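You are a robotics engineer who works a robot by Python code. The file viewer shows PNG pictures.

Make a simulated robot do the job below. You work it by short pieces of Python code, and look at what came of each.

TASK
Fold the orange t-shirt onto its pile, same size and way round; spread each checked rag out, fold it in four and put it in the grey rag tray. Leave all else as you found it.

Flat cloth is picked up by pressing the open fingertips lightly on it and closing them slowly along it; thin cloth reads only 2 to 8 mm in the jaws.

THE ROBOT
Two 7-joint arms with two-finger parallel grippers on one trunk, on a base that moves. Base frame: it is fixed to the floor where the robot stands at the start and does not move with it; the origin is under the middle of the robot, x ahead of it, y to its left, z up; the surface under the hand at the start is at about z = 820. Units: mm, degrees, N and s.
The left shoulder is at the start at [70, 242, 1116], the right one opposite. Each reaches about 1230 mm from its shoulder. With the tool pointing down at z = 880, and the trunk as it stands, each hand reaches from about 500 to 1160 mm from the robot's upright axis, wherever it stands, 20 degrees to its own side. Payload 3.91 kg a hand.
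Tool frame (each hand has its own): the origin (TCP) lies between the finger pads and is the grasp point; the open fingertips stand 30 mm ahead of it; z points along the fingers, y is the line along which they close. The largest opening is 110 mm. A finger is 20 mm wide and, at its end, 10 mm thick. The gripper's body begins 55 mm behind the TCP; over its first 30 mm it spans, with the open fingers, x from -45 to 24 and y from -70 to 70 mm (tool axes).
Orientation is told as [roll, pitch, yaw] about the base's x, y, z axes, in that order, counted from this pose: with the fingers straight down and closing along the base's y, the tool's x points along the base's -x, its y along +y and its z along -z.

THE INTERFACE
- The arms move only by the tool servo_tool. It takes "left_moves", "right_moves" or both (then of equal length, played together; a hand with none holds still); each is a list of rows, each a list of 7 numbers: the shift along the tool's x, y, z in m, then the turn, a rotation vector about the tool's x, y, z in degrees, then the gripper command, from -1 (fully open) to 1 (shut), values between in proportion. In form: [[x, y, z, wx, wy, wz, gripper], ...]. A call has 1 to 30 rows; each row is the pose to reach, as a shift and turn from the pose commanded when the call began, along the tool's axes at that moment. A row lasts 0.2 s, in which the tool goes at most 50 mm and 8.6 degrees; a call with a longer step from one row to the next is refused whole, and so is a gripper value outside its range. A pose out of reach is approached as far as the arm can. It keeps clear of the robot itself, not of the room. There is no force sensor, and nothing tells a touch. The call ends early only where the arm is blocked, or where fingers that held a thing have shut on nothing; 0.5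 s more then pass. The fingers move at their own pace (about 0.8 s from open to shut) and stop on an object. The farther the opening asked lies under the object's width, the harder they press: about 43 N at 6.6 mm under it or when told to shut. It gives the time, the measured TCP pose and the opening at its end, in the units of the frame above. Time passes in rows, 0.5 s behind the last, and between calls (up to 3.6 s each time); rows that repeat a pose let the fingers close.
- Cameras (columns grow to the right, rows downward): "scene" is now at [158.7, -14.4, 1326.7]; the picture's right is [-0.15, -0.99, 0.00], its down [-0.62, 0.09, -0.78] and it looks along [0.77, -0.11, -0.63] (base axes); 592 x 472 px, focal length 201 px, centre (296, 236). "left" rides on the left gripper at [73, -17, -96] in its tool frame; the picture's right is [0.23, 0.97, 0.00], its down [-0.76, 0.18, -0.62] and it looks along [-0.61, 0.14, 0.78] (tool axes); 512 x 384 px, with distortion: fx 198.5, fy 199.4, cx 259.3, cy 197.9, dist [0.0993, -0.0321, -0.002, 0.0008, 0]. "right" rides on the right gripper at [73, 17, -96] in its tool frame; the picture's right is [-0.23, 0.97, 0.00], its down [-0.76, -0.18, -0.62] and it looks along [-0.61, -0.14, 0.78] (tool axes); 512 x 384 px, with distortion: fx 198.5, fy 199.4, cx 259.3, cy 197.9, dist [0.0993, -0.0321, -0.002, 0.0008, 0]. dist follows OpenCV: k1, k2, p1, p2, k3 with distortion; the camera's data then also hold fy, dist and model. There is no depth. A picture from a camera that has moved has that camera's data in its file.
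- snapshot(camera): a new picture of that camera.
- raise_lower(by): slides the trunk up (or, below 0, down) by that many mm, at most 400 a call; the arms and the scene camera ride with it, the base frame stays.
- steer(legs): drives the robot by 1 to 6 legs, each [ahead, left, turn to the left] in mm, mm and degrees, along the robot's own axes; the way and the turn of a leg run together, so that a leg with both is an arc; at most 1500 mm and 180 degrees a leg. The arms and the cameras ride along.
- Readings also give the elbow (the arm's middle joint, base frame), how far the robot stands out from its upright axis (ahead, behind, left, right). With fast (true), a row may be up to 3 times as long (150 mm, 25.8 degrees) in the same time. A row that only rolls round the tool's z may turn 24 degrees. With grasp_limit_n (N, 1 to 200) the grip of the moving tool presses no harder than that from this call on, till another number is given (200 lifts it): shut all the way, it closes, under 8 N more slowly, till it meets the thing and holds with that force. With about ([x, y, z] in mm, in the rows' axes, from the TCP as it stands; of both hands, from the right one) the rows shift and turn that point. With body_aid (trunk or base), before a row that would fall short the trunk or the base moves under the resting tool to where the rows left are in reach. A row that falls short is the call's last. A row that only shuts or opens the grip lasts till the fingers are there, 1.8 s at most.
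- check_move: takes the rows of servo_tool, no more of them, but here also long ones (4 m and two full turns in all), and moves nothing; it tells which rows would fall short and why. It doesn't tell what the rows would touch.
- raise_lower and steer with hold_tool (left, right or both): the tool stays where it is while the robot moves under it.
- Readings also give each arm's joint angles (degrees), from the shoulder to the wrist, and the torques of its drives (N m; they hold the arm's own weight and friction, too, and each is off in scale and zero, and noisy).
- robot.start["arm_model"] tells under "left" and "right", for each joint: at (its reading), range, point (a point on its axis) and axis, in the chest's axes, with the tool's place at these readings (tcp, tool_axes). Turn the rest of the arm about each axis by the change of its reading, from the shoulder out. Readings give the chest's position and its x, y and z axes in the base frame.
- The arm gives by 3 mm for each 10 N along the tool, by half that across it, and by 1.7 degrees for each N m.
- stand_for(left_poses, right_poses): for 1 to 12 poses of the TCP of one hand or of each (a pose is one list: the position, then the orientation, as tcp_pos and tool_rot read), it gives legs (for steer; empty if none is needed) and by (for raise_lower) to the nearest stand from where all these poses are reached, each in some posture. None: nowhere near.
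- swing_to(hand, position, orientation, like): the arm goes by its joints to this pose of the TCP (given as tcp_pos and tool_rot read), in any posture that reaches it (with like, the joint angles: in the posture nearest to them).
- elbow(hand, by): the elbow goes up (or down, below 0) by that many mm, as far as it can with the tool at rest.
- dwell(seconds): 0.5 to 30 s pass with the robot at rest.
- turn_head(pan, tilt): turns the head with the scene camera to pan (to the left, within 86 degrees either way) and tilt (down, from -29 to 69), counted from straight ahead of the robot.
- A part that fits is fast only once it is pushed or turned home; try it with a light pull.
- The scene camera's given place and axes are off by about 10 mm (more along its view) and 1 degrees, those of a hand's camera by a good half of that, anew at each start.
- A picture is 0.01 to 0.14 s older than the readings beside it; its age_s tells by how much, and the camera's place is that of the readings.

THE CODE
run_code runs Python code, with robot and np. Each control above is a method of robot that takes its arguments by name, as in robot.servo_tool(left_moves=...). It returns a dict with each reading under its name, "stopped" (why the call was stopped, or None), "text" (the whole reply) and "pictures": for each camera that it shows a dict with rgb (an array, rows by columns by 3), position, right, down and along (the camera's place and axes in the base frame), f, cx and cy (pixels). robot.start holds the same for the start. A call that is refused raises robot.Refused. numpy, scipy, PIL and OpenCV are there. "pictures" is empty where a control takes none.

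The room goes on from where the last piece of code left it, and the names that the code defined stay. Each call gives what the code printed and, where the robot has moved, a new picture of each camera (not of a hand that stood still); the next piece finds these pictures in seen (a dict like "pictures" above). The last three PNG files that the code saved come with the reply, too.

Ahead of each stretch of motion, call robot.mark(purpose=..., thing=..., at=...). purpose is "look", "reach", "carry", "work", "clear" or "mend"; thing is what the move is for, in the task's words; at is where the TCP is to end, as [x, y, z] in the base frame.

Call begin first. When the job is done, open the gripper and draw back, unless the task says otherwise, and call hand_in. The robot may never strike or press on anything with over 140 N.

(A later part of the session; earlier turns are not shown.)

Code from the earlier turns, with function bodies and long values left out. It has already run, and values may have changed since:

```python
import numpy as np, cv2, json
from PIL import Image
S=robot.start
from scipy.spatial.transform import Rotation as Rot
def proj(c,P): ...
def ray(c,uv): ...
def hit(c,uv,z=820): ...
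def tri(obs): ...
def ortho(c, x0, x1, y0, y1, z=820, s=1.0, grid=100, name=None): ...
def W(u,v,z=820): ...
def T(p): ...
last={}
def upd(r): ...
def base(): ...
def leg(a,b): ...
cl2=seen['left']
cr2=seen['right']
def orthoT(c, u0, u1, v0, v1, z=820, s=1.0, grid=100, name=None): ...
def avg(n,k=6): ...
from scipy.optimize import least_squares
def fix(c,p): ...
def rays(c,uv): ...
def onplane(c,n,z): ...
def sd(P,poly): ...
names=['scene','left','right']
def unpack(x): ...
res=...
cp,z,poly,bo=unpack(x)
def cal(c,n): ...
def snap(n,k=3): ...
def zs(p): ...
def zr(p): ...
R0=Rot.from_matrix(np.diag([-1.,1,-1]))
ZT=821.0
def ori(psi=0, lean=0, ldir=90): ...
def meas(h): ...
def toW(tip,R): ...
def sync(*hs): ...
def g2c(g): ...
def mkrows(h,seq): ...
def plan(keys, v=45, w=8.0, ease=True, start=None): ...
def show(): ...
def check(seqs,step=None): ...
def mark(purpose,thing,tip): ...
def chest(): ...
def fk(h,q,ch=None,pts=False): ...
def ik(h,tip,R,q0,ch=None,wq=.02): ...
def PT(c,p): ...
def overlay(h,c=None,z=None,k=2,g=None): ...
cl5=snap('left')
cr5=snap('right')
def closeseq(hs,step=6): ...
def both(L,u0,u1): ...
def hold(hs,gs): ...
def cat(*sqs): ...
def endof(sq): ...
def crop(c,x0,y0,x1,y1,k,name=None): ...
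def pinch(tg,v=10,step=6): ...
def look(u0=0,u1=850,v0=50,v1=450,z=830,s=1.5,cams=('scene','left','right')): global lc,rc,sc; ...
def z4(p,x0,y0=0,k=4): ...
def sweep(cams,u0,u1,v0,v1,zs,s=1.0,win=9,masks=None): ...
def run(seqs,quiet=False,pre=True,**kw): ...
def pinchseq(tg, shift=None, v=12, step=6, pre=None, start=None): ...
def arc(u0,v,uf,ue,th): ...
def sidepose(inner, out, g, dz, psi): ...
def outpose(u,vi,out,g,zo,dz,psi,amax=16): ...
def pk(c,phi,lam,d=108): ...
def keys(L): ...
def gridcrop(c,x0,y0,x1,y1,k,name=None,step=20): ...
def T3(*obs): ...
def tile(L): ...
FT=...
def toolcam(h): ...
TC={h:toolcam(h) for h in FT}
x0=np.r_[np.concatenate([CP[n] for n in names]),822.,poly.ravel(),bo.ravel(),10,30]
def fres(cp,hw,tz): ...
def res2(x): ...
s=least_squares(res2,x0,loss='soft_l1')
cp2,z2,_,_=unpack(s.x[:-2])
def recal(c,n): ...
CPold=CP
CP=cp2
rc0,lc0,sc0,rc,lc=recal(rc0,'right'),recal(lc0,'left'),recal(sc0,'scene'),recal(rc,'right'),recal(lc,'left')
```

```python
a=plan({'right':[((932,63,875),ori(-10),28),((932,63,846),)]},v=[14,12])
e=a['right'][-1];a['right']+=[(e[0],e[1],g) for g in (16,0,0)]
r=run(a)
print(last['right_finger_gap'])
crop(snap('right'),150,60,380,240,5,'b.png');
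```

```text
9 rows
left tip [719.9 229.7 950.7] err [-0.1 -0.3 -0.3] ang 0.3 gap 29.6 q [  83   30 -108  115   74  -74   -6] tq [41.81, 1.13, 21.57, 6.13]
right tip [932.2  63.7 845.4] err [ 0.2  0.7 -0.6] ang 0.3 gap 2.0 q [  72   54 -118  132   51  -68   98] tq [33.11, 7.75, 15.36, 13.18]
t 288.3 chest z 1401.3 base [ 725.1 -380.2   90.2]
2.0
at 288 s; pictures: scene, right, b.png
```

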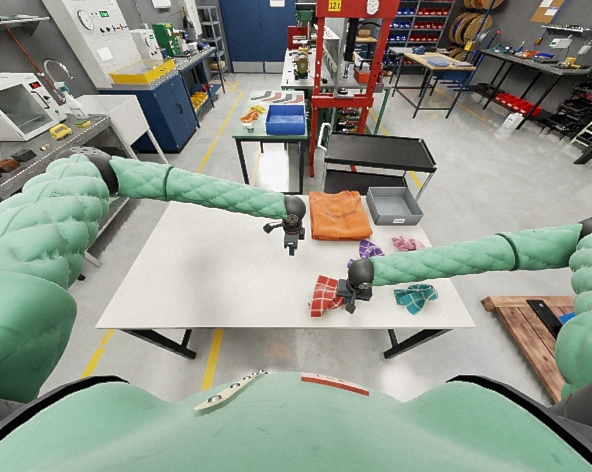

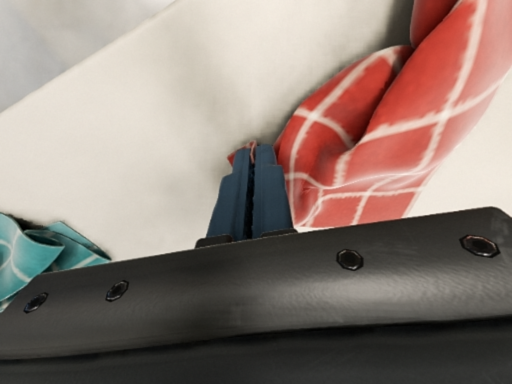

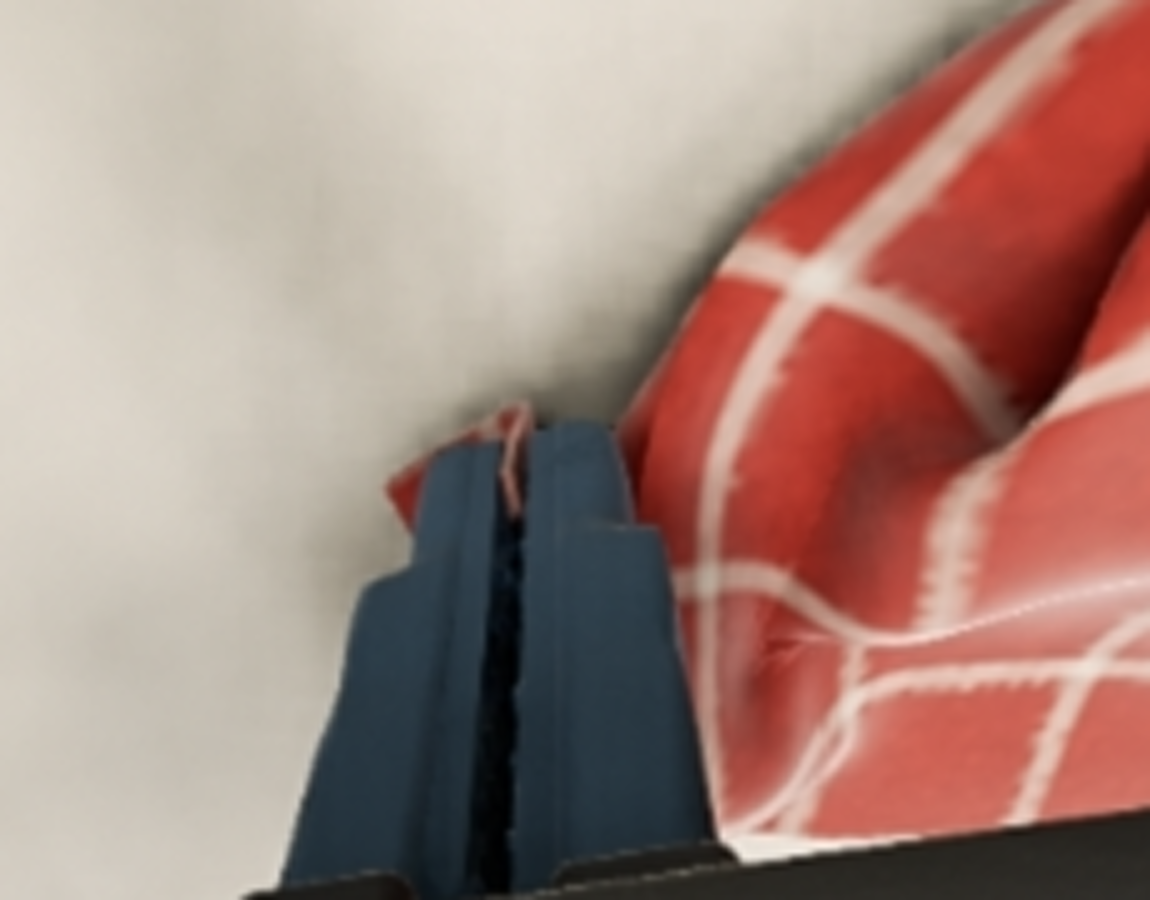

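```python
mark("work","red checked rag",(1030,80,895))
r=run(plan({'right':[((960,62,880),ori(15)),((1025,85,892),ori(70))],'left':[((760,220,930),ori(-100),28),((846,178,ZT+35),ori(-105))]},v=[25,25]))
lc=snap('left');sc=snap('scene');Image.fromarray(overlay('left',lc,k=3)[:850]).save('b.png');crop(sc,280,235,440,340,8,'a.png');
```

```text
12 rows
left tip [845.  177.4 855.5] err [-1.  -0.6 -0.5] ang 0.1 gap 29.6 q [  76   15 -112  107   68  -71   -7] tq [41.64, -1.38, 21.88, 7.5]
right tip [1025.    85.3  890.9] err [ 0.   0.3 -1.1] ang 0.2 gap 2.0 q [  83   65 -124  133   57  -64    7] tq [30.02, 4.25, 15.57, 11.45]
t 291.3 chest z 1401.4 base [ 725.1 -380.3   90.2]
at 291 s; pictures: scene, right, left, b.png, a.png
```

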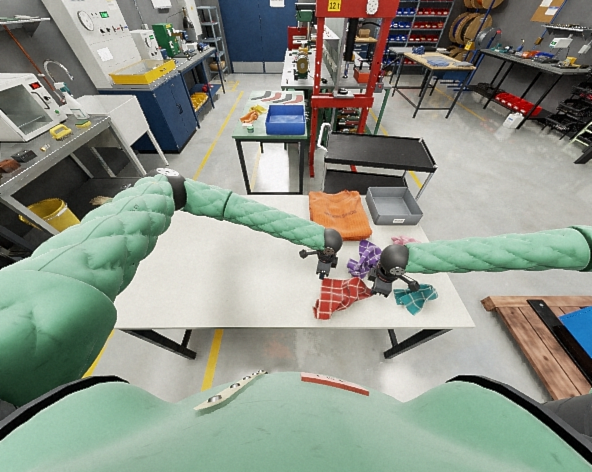

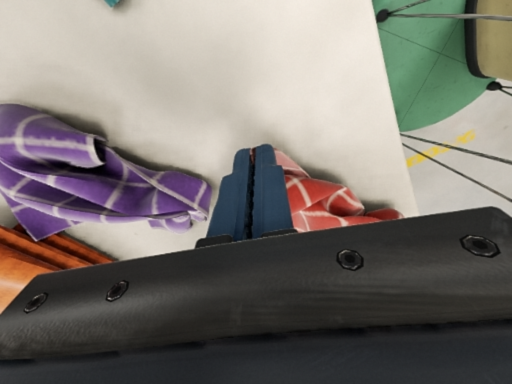

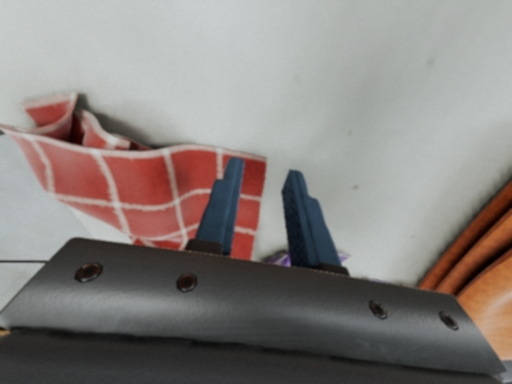

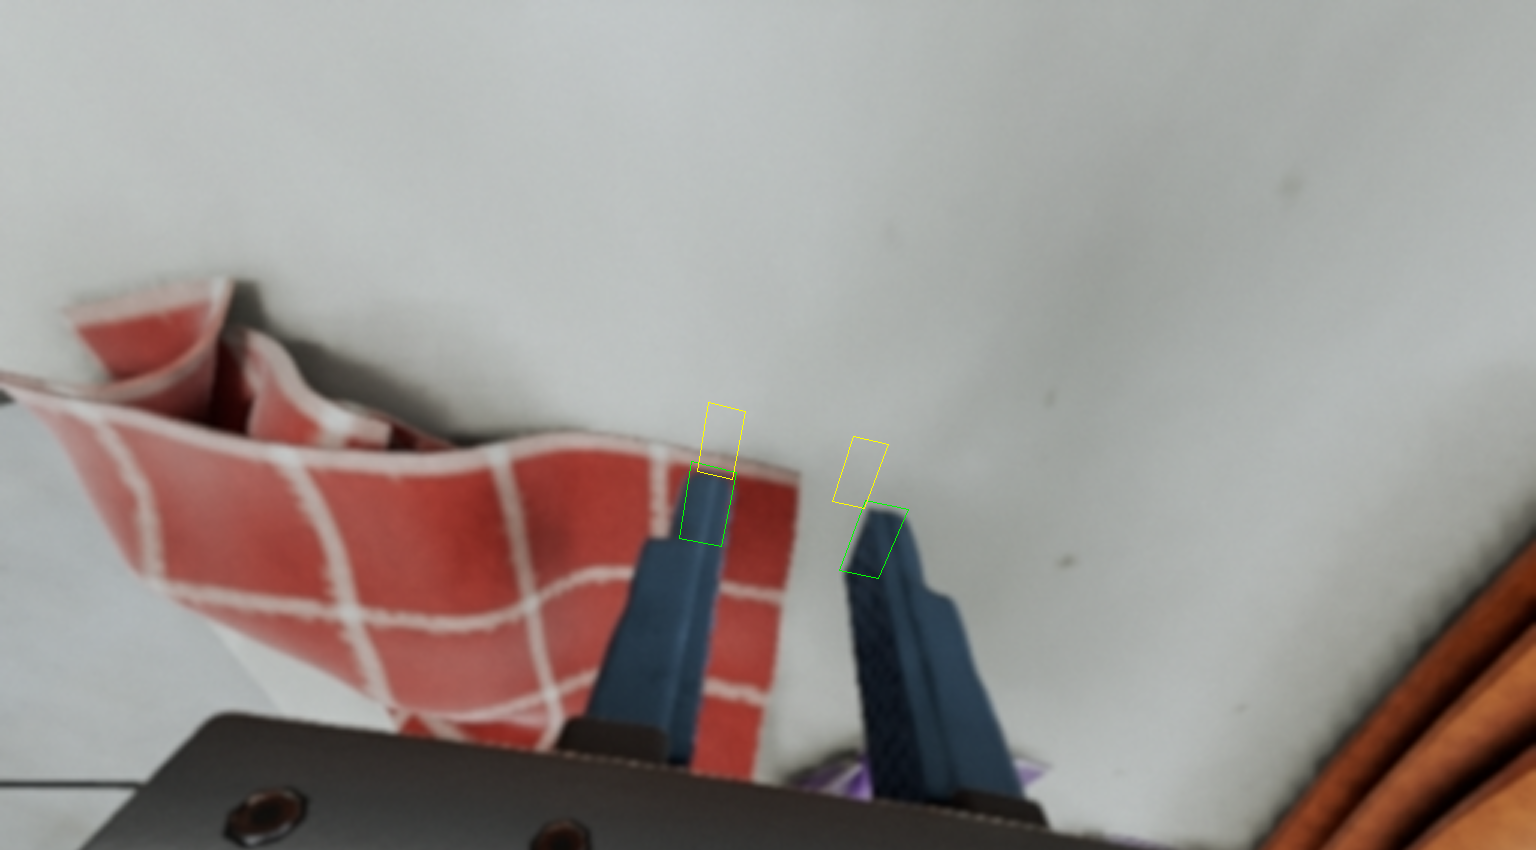

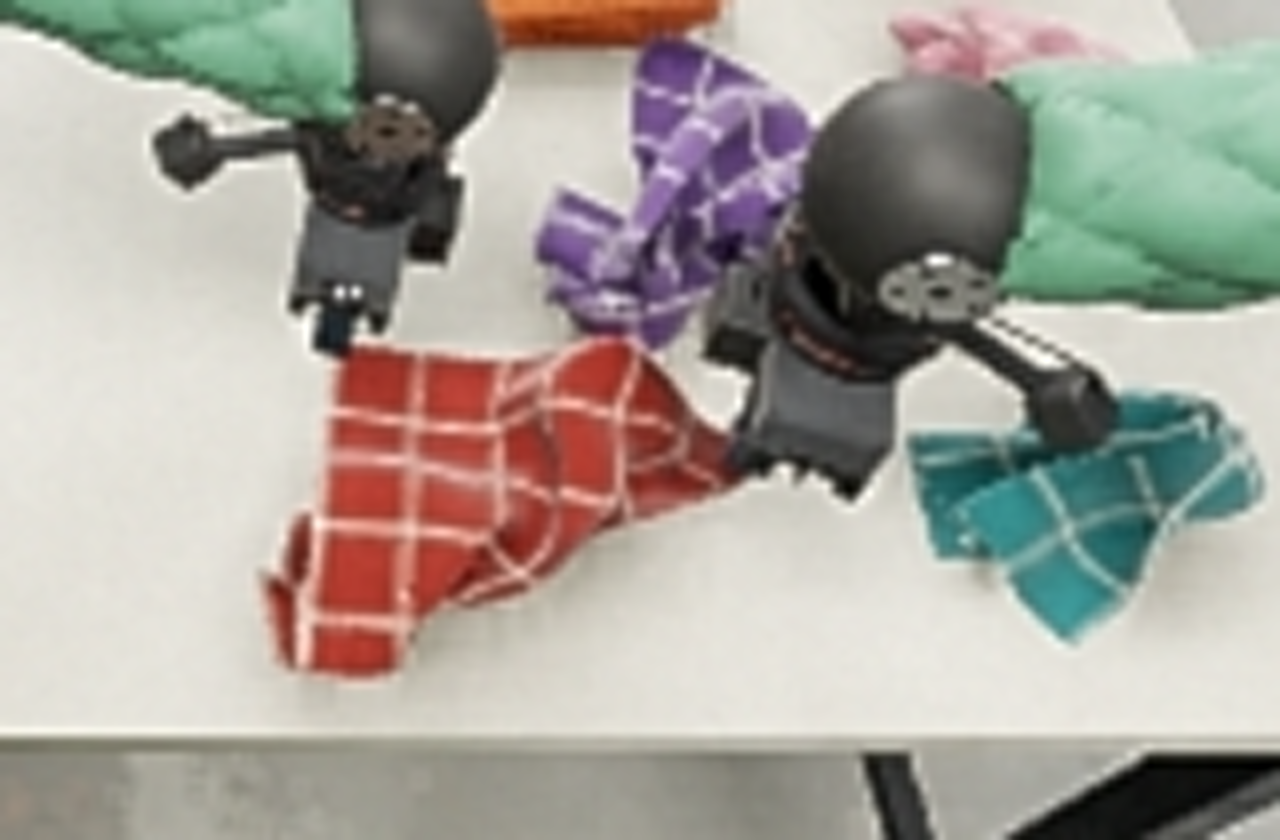

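```python
def P2(c,uv,z=823): return T(hit(c,uv,z))
def unit(a): a=np.array(a,float);a[2]=0;return a/np.linalg.norm(a)
def psi_for(n,near):
    a=np.degrees(np.arctan2(n[1],n[0]));return a+180*np.round((near-a)/180)
def cornerpose(P,e,n,near,g=28,along=13,on=4):
    c=np.array(P,float)+e*along+n*(on+g/2);c[2]=ZT-1.0
    return c,ori(psi_for(n,near)),g
def pinch2(tg,inw,pre=None,frac=.5,step=5,v=12):
    # keep the inner finger nearly still; two last rows shut
    sq=pinchseq(tg,shift={h:inw[h]*(tg[h][2]-6)/2*frac for h in tg},pre=pre,step=step,v=v)
    for h in sq:
        s=sq[h];s[-2]=(s[-2][0],s[-2][1],0);
    return sq
A=P2(lc,z4((800,472),0,0,3));e=unit(P2(lc,z4((755,780),0,0,3))-A);n=np.array([e[1],-e[0],0]);print(A,e,n)
r=run(pinch2({'left':cornerpose(A,e,n,-100)},{'left':n},pre=14))
crop(snap('left'),150,60,380,240,5,'b.png');
```

```text
[848.2 179.9 823. ] [ 1.  -0.1  0. ] [-0.1 -1.   0. ]
11 rows
left tip [857.6 154.1 821.3] err [-0.1 -0.7  1.3] ang 0.3 gap 2.0 q [  72   13 -112  106   64  -71    2] tq [37.24, -1.11, 17.71, 7.52]
right tip [1025.1   85.2  891.4] err [ 0.1  0.2 -0.6] ang 0.2 gap 2.0 q [  83   65 -124  133   57  -64    7] tq [29.74, 3.49, 15.96, 11.14]
t 293.8 chest z 1401.4 base [ 725.1 -380.2   90.2]
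at 294 s; pictures: scene, left, b.png
```

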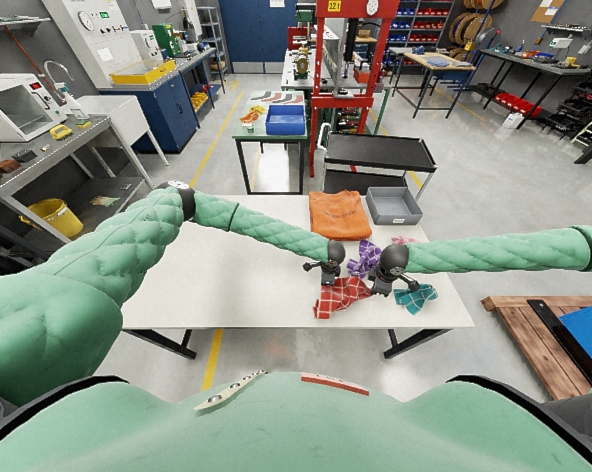

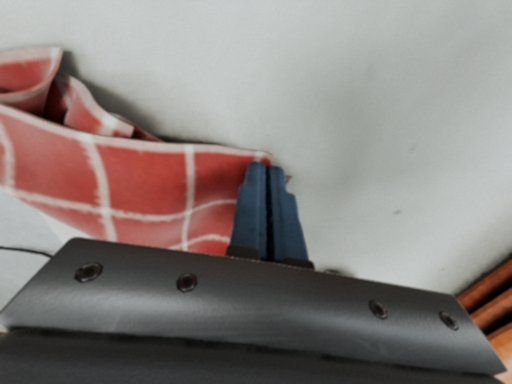

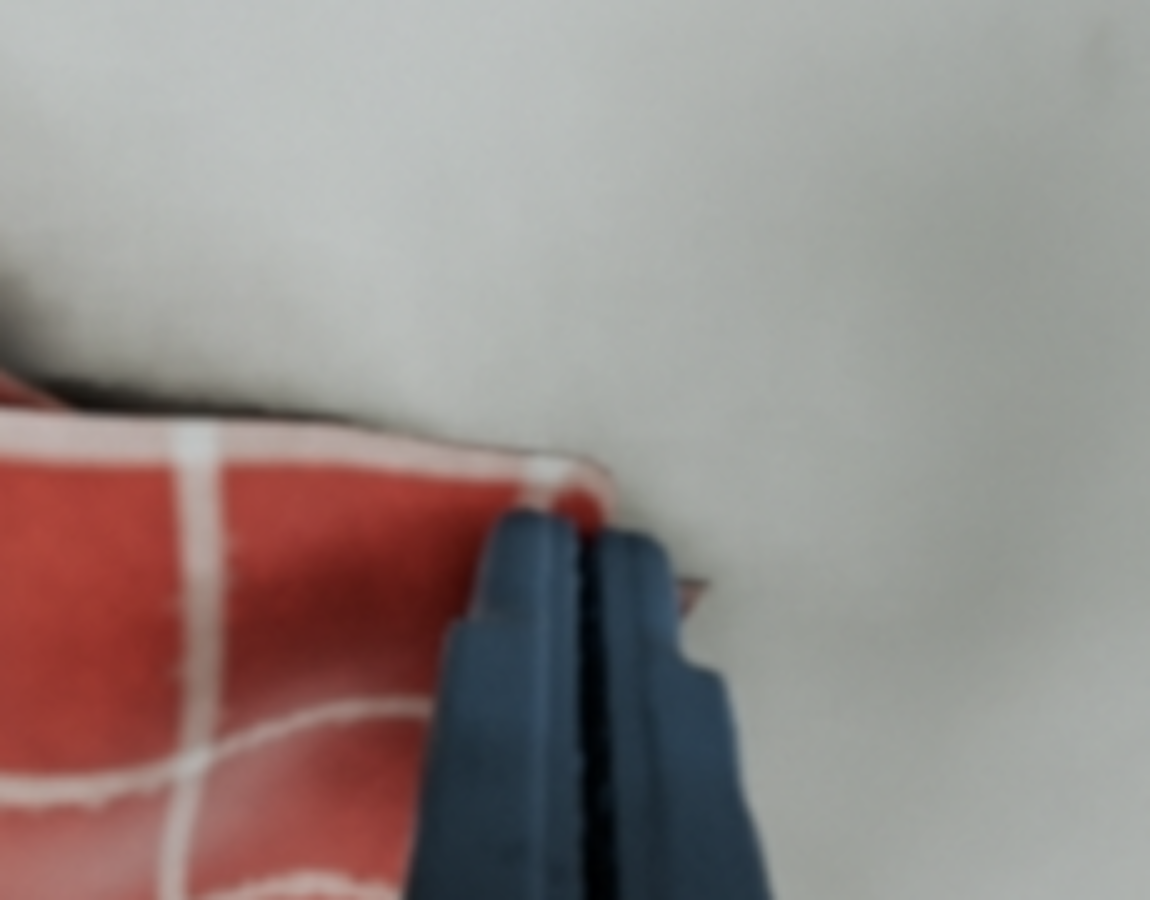

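```python
mark("work","red checked rag",(560,180,ZT+15))
r=run(plan({'left':[((850,156,ZT+70),),((800,200,ZT+250),ori(-92)),((470,480,ZT+335),ori(-90))],'right':[((1035,95,ZT+100),),((1020,175,ZT+255),ori(85)),((700,480,ZT+335),ori(90))]},v=[20,35,42]))
sc=snap('scene');crop(sc,190,110,350,270,6,'a.png');
```

```text
22 rows
left tip [ 471.5  479.3 1156.1] err [ 1.5 -0.7  0.1] ang 0.1 gap 2.0 q [ 94  44 -97  92  92 -85 -42] tq [46.23, 0.48, 23.7, 0.6]
right tip [ 701.7  479.5 1156. ] err [ 1.7 -0.5 -0. ] ang 0.2 gap 2.0 q [  99   21 -105   85   99  -79  -27] tq [60.36, 0.73, 22.81, 0.87]
t 299.6 chest z 1401.0 base [ 725.1 -380.2   90.2]
at 301 s; pictures: scene, right, left, a.png
```

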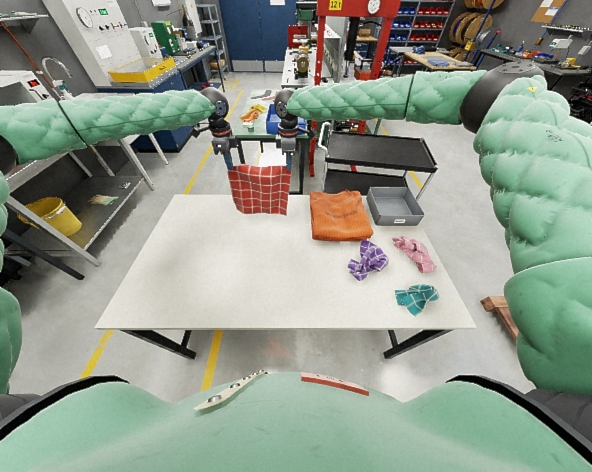

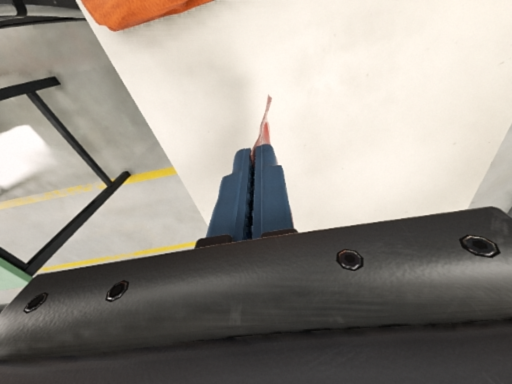

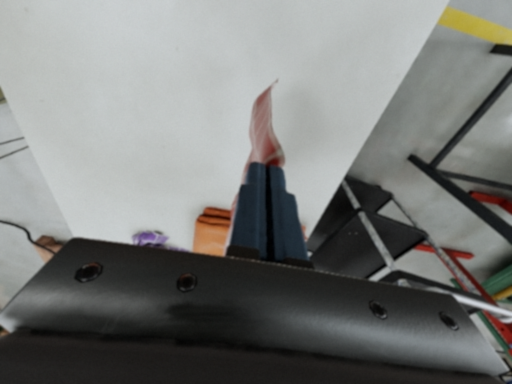

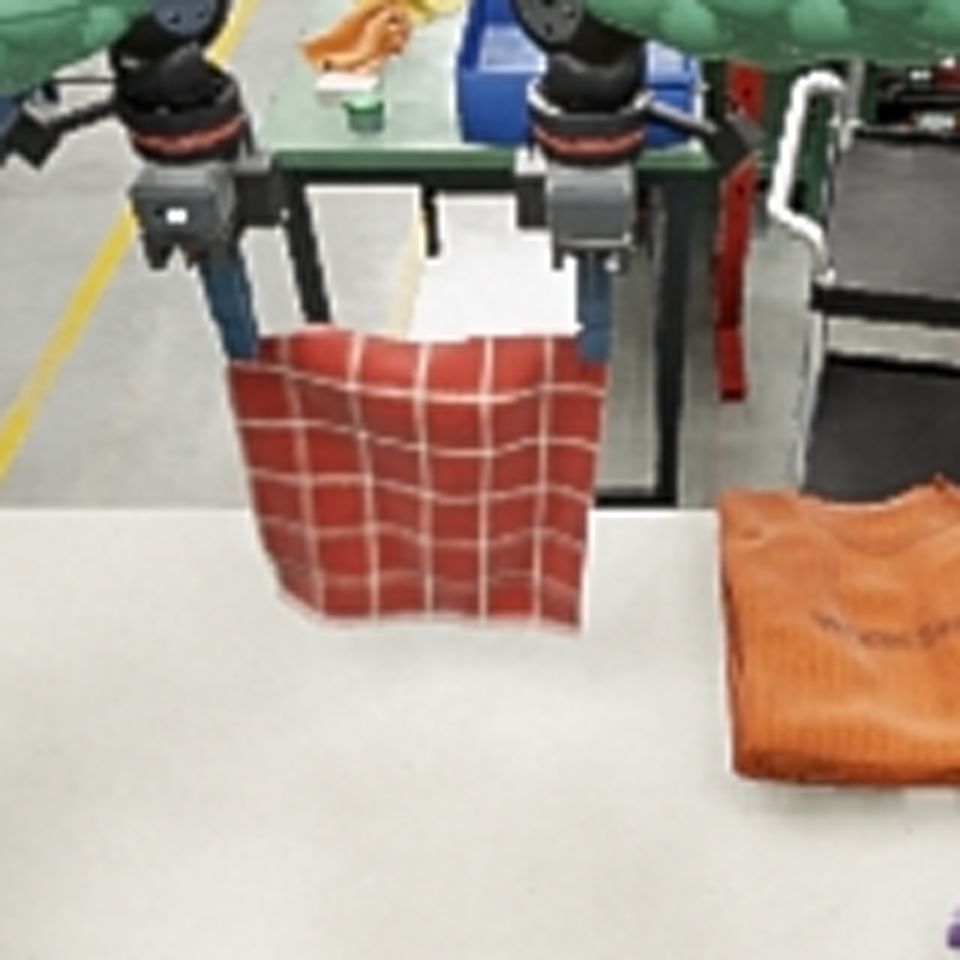

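```python
import inspect
show()
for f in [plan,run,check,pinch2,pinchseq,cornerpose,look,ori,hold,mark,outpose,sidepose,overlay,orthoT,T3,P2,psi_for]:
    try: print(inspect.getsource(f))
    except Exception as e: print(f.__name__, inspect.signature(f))
sc=snap('scene')
from PIL import Image
Image.fromarray(sc['rgb']).resize((1184,944),Image.LANCZOS).save('s.png')
```

```text
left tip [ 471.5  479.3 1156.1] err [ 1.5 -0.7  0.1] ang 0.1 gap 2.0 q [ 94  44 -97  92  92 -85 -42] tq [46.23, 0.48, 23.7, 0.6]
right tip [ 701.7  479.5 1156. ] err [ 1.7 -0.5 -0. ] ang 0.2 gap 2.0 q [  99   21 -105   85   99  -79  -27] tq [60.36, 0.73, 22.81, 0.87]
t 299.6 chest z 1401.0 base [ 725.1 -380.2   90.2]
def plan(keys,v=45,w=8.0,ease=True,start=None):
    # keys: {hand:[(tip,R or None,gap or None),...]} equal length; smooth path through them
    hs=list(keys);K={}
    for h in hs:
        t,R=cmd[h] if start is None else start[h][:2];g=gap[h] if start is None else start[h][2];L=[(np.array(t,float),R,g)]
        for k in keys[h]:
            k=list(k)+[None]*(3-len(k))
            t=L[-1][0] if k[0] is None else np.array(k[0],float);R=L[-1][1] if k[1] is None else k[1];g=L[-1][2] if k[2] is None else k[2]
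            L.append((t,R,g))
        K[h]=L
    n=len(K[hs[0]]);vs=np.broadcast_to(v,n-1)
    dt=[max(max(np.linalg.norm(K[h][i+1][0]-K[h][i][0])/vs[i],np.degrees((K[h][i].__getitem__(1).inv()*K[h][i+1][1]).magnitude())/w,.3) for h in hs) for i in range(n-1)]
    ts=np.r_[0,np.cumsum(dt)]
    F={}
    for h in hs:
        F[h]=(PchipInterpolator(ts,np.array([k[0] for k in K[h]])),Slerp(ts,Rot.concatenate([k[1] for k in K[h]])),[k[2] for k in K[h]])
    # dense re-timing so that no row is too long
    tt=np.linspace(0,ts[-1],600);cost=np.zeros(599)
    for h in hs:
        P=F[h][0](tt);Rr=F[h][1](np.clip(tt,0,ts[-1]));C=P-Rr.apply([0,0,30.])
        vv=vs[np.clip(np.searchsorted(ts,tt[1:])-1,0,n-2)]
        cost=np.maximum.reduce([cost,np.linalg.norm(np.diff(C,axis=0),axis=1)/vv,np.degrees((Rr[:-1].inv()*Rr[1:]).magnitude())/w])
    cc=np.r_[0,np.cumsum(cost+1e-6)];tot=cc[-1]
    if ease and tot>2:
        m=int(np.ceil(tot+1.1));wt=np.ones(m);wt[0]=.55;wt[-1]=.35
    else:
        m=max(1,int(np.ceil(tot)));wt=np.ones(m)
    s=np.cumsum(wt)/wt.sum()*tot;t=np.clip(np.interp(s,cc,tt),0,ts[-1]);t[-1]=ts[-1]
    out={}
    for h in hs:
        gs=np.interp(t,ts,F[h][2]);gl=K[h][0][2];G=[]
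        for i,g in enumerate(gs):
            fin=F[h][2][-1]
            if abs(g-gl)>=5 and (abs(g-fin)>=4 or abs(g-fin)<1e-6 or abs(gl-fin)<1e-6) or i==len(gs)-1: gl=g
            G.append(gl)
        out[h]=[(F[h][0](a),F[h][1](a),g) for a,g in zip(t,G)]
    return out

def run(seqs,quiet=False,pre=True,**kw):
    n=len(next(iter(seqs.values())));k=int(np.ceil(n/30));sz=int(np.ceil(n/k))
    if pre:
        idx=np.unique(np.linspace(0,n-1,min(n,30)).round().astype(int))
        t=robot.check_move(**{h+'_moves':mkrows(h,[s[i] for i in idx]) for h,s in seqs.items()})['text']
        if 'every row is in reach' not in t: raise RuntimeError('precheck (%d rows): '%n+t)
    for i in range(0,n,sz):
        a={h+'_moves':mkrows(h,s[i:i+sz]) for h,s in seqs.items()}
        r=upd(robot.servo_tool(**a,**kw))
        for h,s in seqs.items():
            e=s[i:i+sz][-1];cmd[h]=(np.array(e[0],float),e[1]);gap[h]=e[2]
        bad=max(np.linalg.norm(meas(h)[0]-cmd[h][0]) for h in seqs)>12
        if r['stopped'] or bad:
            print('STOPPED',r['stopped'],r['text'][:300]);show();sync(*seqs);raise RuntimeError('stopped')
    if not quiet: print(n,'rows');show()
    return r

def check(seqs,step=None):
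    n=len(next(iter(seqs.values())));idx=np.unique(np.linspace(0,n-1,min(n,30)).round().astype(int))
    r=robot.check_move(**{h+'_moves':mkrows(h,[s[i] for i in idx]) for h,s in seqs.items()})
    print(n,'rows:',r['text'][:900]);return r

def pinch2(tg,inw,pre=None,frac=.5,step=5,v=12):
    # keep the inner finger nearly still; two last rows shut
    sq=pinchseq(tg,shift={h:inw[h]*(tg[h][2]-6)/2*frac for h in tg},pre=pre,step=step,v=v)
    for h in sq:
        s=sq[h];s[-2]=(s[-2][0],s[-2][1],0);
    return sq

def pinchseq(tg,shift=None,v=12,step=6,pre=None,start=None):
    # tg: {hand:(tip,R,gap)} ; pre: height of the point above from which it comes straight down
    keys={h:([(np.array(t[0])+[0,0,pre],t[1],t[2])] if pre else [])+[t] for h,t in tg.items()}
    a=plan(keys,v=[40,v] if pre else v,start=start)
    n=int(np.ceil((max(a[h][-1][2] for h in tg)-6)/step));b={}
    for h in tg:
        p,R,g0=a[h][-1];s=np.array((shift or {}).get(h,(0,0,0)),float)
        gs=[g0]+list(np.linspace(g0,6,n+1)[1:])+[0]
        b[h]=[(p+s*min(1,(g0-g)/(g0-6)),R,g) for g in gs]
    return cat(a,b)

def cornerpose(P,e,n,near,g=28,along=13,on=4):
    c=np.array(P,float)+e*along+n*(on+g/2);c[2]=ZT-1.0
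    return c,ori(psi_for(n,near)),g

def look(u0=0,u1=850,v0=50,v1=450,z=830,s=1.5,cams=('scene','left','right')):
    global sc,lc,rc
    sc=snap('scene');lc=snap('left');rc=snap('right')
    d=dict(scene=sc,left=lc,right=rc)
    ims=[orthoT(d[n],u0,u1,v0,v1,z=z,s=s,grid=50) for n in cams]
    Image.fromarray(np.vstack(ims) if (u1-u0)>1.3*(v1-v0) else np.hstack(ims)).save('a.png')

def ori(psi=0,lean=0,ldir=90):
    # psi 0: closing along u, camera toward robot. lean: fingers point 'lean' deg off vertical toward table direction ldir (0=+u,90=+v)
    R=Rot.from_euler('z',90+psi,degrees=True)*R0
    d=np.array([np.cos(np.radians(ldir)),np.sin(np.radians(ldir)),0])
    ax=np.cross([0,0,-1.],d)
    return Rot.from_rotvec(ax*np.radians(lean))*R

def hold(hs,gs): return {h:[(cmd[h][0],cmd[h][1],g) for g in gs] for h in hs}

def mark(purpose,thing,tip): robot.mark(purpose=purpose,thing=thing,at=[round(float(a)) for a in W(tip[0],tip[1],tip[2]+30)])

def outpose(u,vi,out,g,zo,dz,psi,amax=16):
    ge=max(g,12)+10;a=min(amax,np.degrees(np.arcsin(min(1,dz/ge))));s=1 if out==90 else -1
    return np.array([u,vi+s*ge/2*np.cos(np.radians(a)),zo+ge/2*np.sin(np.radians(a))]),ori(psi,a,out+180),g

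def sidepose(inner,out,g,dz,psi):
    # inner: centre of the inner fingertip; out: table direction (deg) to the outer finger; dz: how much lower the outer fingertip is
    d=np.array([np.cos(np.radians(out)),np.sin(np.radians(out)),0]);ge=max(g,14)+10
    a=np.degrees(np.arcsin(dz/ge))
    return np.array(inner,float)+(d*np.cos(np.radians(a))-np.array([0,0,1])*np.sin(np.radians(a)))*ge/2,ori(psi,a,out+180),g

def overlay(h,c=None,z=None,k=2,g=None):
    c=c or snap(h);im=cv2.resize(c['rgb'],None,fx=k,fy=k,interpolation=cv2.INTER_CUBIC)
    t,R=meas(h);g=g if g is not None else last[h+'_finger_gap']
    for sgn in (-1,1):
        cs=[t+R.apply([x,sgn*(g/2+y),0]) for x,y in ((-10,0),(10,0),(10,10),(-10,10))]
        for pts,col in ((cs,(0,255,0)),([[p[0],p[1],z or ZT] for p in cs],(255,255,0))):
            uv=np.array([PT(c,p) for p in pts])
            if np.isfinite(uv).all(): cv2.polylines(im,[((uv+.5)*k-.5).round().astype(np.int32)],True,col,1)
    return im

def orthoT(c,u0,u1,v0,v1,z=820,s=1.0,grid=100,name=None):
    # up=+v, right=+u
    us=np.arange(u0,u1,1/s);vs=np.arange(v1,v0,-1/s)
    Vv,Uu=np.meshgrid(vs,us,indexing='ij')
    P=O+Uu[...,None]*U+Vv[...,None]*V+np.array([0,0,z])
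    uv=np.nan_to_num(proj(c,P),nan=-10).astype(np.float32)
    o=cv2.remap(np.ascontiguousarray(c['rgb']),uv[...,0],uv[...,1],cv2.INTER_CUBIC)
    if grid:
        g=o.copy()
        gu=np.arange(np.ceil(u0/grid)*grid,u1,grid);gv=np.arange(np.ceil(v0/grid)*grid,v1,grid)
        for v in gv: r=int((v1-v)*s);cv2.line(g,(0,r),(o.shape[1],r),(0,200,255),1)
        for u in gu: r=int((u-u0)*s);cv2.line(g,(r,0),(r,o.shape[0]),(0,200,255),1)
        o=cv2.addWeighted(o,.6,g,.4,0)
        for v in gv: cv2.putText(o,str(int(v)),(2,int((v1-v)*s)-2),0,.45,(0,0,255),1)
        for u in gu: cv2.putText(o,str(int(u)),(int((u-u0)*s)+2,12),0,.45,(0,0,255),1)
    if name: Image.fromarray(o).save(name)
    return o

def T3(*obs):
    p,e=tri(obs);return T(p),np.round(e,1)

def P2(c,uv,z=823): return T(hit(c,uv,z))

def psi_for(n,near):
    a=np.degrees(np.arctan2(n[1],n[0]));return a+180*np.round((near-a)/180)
at 302 s; pictures: s.png
```

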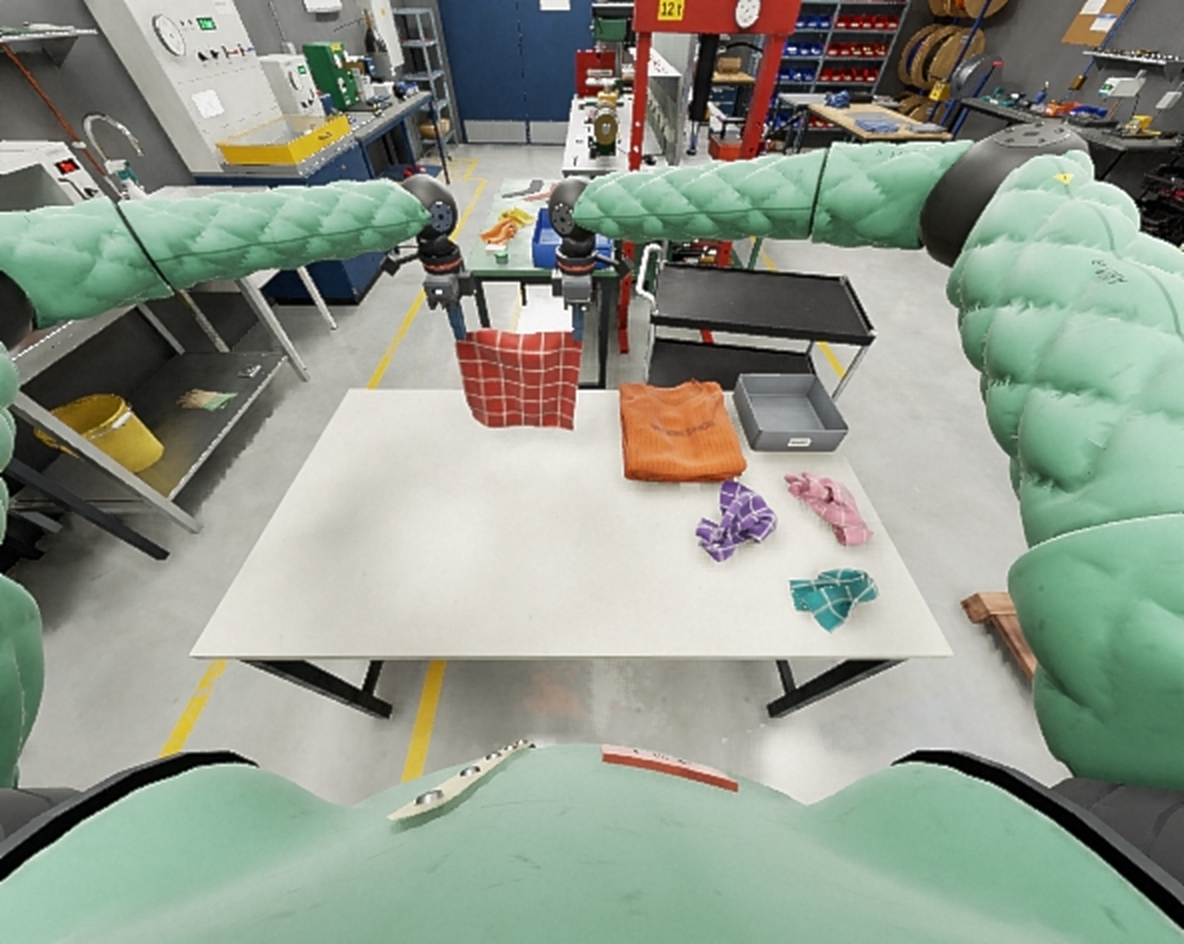

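```python
path=[(470,1088,0),(392,1020,10),(295,918,24),(228,850,36),(135,837,40)]
keys={'left':[((469,v,z),ori(-90,l,90),None) for v,z,l in path],'right':[((703,v,z),ori(90,l,90),None) for v,z,l in path]}
sq=plan(keys,v=[40,40,38,34,28])
mark('work','red checked rag: spread it out on the table',(469,135,837))
run(sq)
look(380,800,60,460,z=824,s=1.6)
```

```text
16 rows
left tip [469.2 134.1 837.4] err [ 0.2 -0.9  0.4] ang 0.3 gap 2.4 q [  57   61 -112  132   -4  -70   12] tq [21.75, 13.47, 14.61, 13.47]
right tip [702.9 134.9 837.2] err [-0.1 -0.1  0.2] ang 0.2 gap 2.0 q [  74   18 -129  124   16  -89   39] tq [42.26, 0.72, 16.1, 12.29]
t 306.1 chest z 1401.3 base [ 725.1 -380.3   90.2]
at 306 s; pictures: scene, right, left
```

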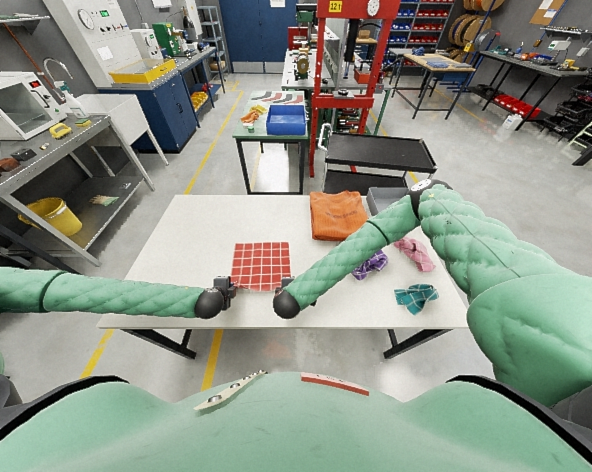

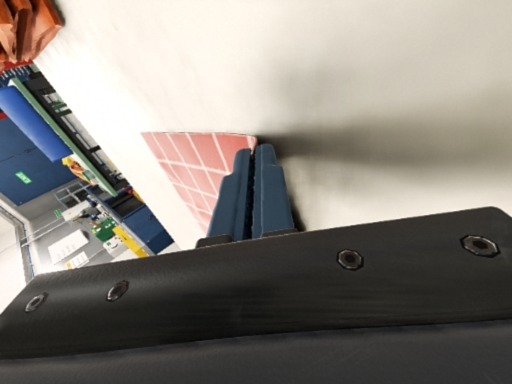

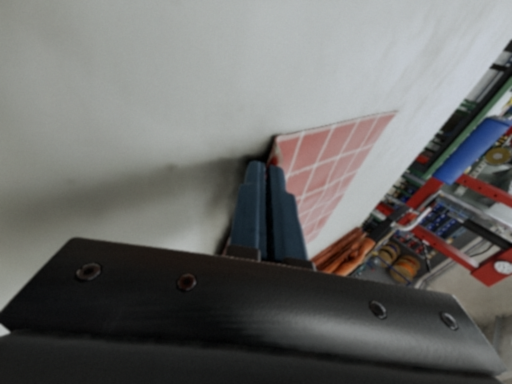

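View a.png

```text
The path a.png is not an absolute path, it should start with `/`. Maybe you meant /a.png?
```

```python
look(380,800,60,460,z=823,s=1.4)
```

```text
at 306 s; pictures: a.png
```

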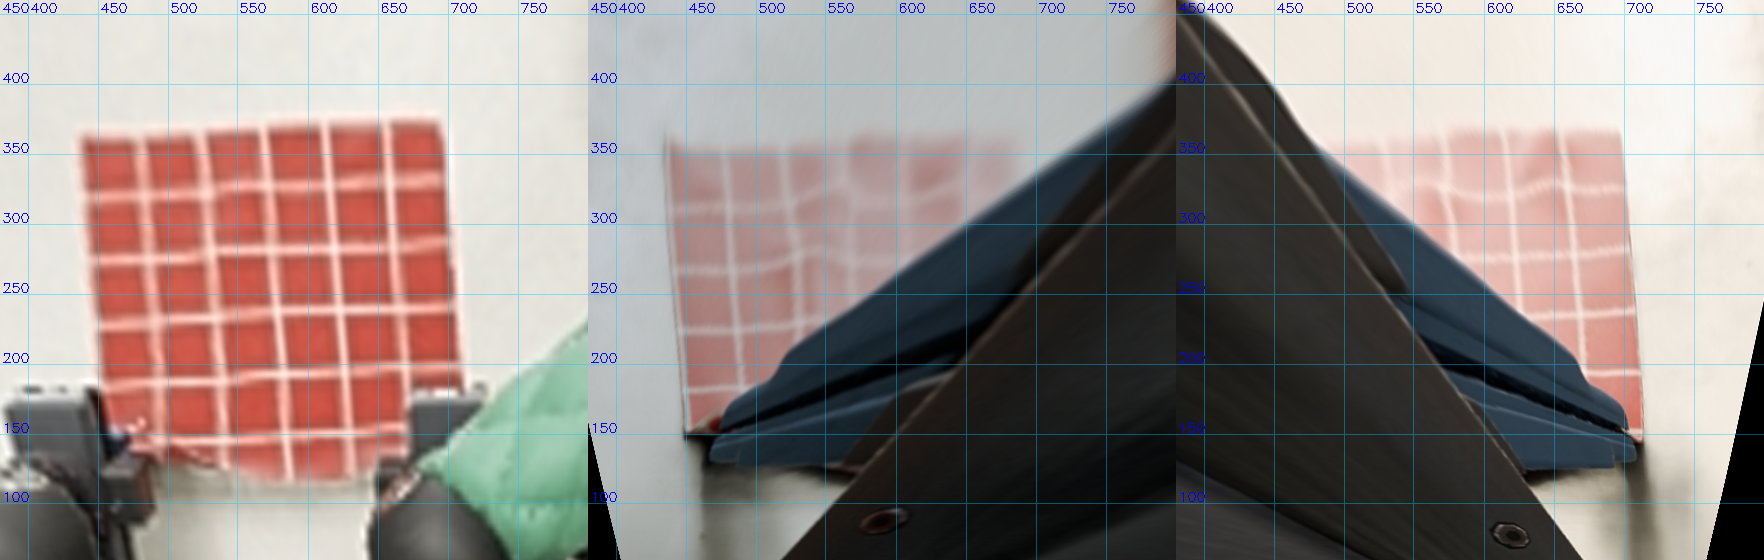

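```python
a=crop(sc,210,235,310,310,8); b=crop(lc,200,90,400,270,4); c=crop(rc,120,100,320,280,4)
Image.fromarray(a).save('s.png');Image.fromarray(np.hstack([b,c])).save('b.png')
```

```text
at 306 s; pictures: s.png, b.png
```

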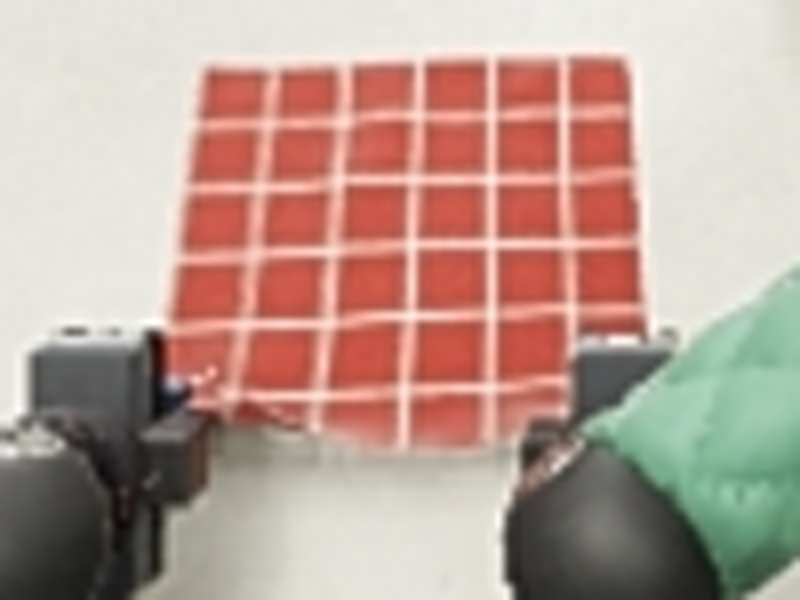

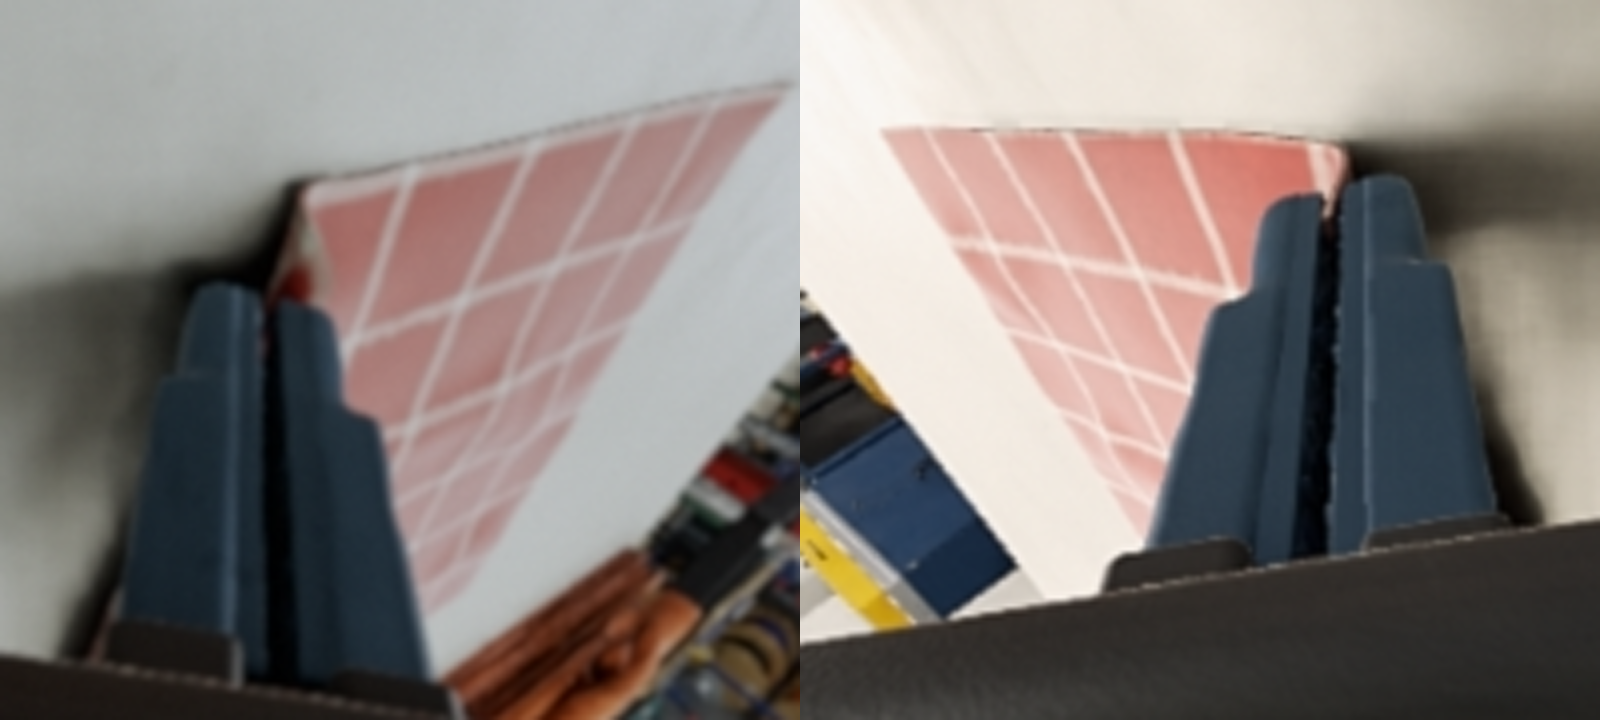

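```python
mark('clear','red checked rag',(462,100,870))
d=np.array([0,-np.sin(np.radians(40)),np.cos(np.radians(40))])
a=plan({'left':[((462,128,836.5),None,None)],'right':[((705,129,836.5),None,None)]},v=12)
b={h:[(endof(a)[h][0],endof(a)[h][1],24)] for h in a}
c=plan({'left':[((458,100,845),None,24),((456,88,875),ori(-90,30,90),24)],'right':[((707,102,845),None,24),((708,90,875),ori(90,30,90),24)]},v=20,start=endof(cat(a,b)))
run(cat(a,b,c))
e=np.array([np.cos(np.radians(2.5)),np.sin(np.radians(2.5)),0]);n=np.array([e[1],-e[0],0])
tl=cornerpose((436,359,0),e,n,-90);tr=cornerpose((695,370,0),-e,n,90)
mark('reach','red checked rag: far corners',tl[0])
run(plan({'left':[((452,200,925),ori(-89,14,90),28),(tl[0]+[0,0,45],tl[1],28)],'right':[((695,205,925),ori(91,14,90),28),(tr[0]+[0,0,45],tr[1],28)]},v=42))
look(380,800,60,460,z=823,s=1.4)
```

```text
7 rows
left tip [455.6  87.2 874.7] err [-0.4 -0.8 -0.3] ang 0.2 gap 24.0 q [  61   66 -113  139   10  -70    6] tq [20.3, 12.57, 14.54, 12.87]
right tip [708.4  89.6 875. ] err [ 0.4 -0.4  0. ] ang 0.1 gap 24.0 q [  76   20 -125  130   26  -88   36] tq [41.33, 1.24, 15.92, 12.72]
t 308.7 chest z 1400.8 base [ 725.1 -380.3   90.2]
9 rows
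left tip [449.6 340.8 864.9] err [-0.2 -0.8 -0.1] ang 0.1 gap 28.0 q [  75   50 -104  102   74  -67  -31] tq [38.06, 5.43, 21.63, 4.78]
right tip [682.9 351.3 864.6] err [ 0.1 -0.1 -0.4] ang 0.1 gap 28.0 q [  82   20 -113   93   79  -65  -15] tq [54.87, 0.41, 21.23, 5.92]
t 311.2 chest z 1400.4 base [ 725.1 -380.3   90.2]
at 311 s; pictures: scene, right, left, a.png
```

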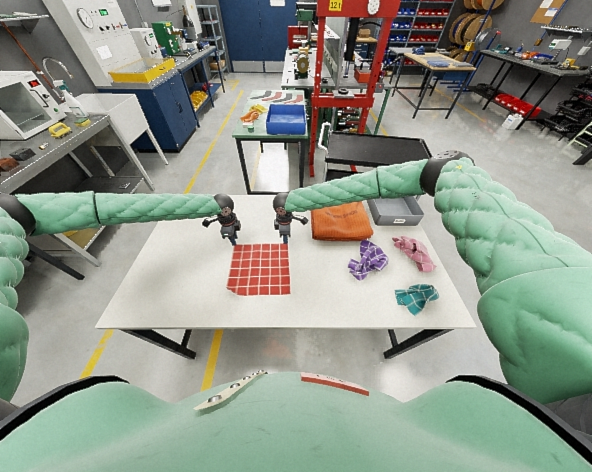

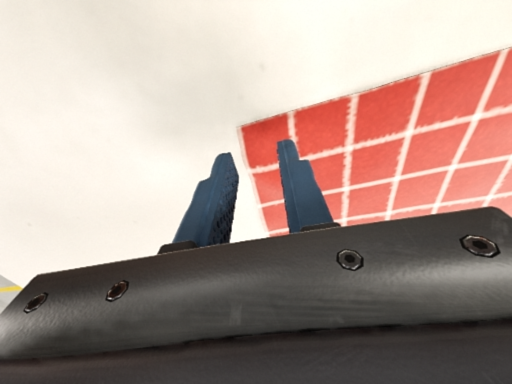

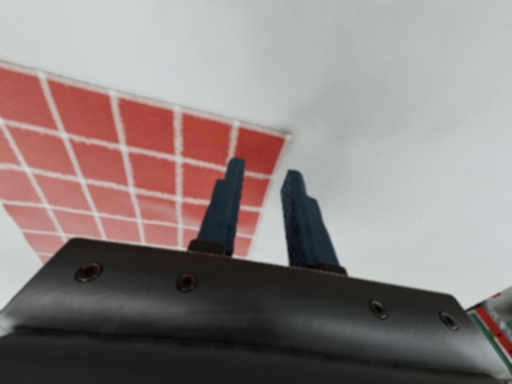

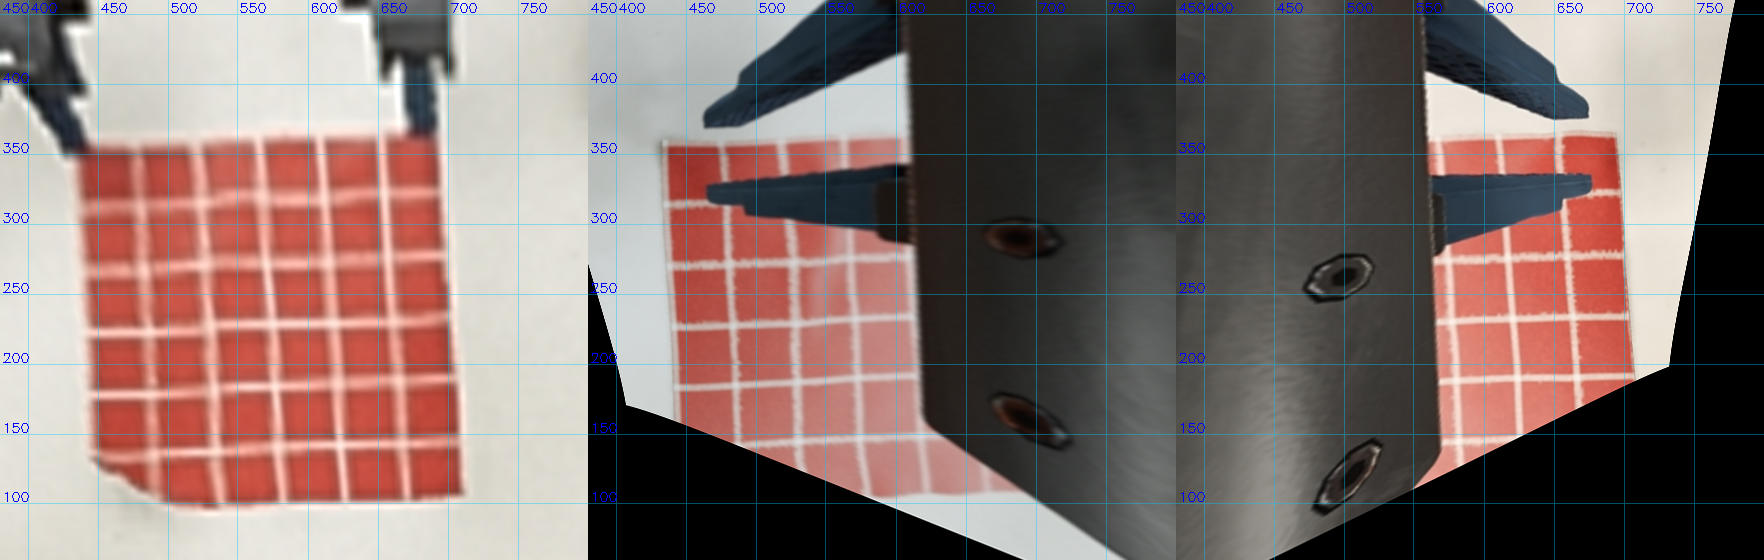

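```python
a=crop(sc,220,270,260,302,20)
Image.fromarray(a).save('s.png')
print(sc['rgb'].shape)
```

```text
(472, 592, 3)
at 311 s; pictures: s.png
```

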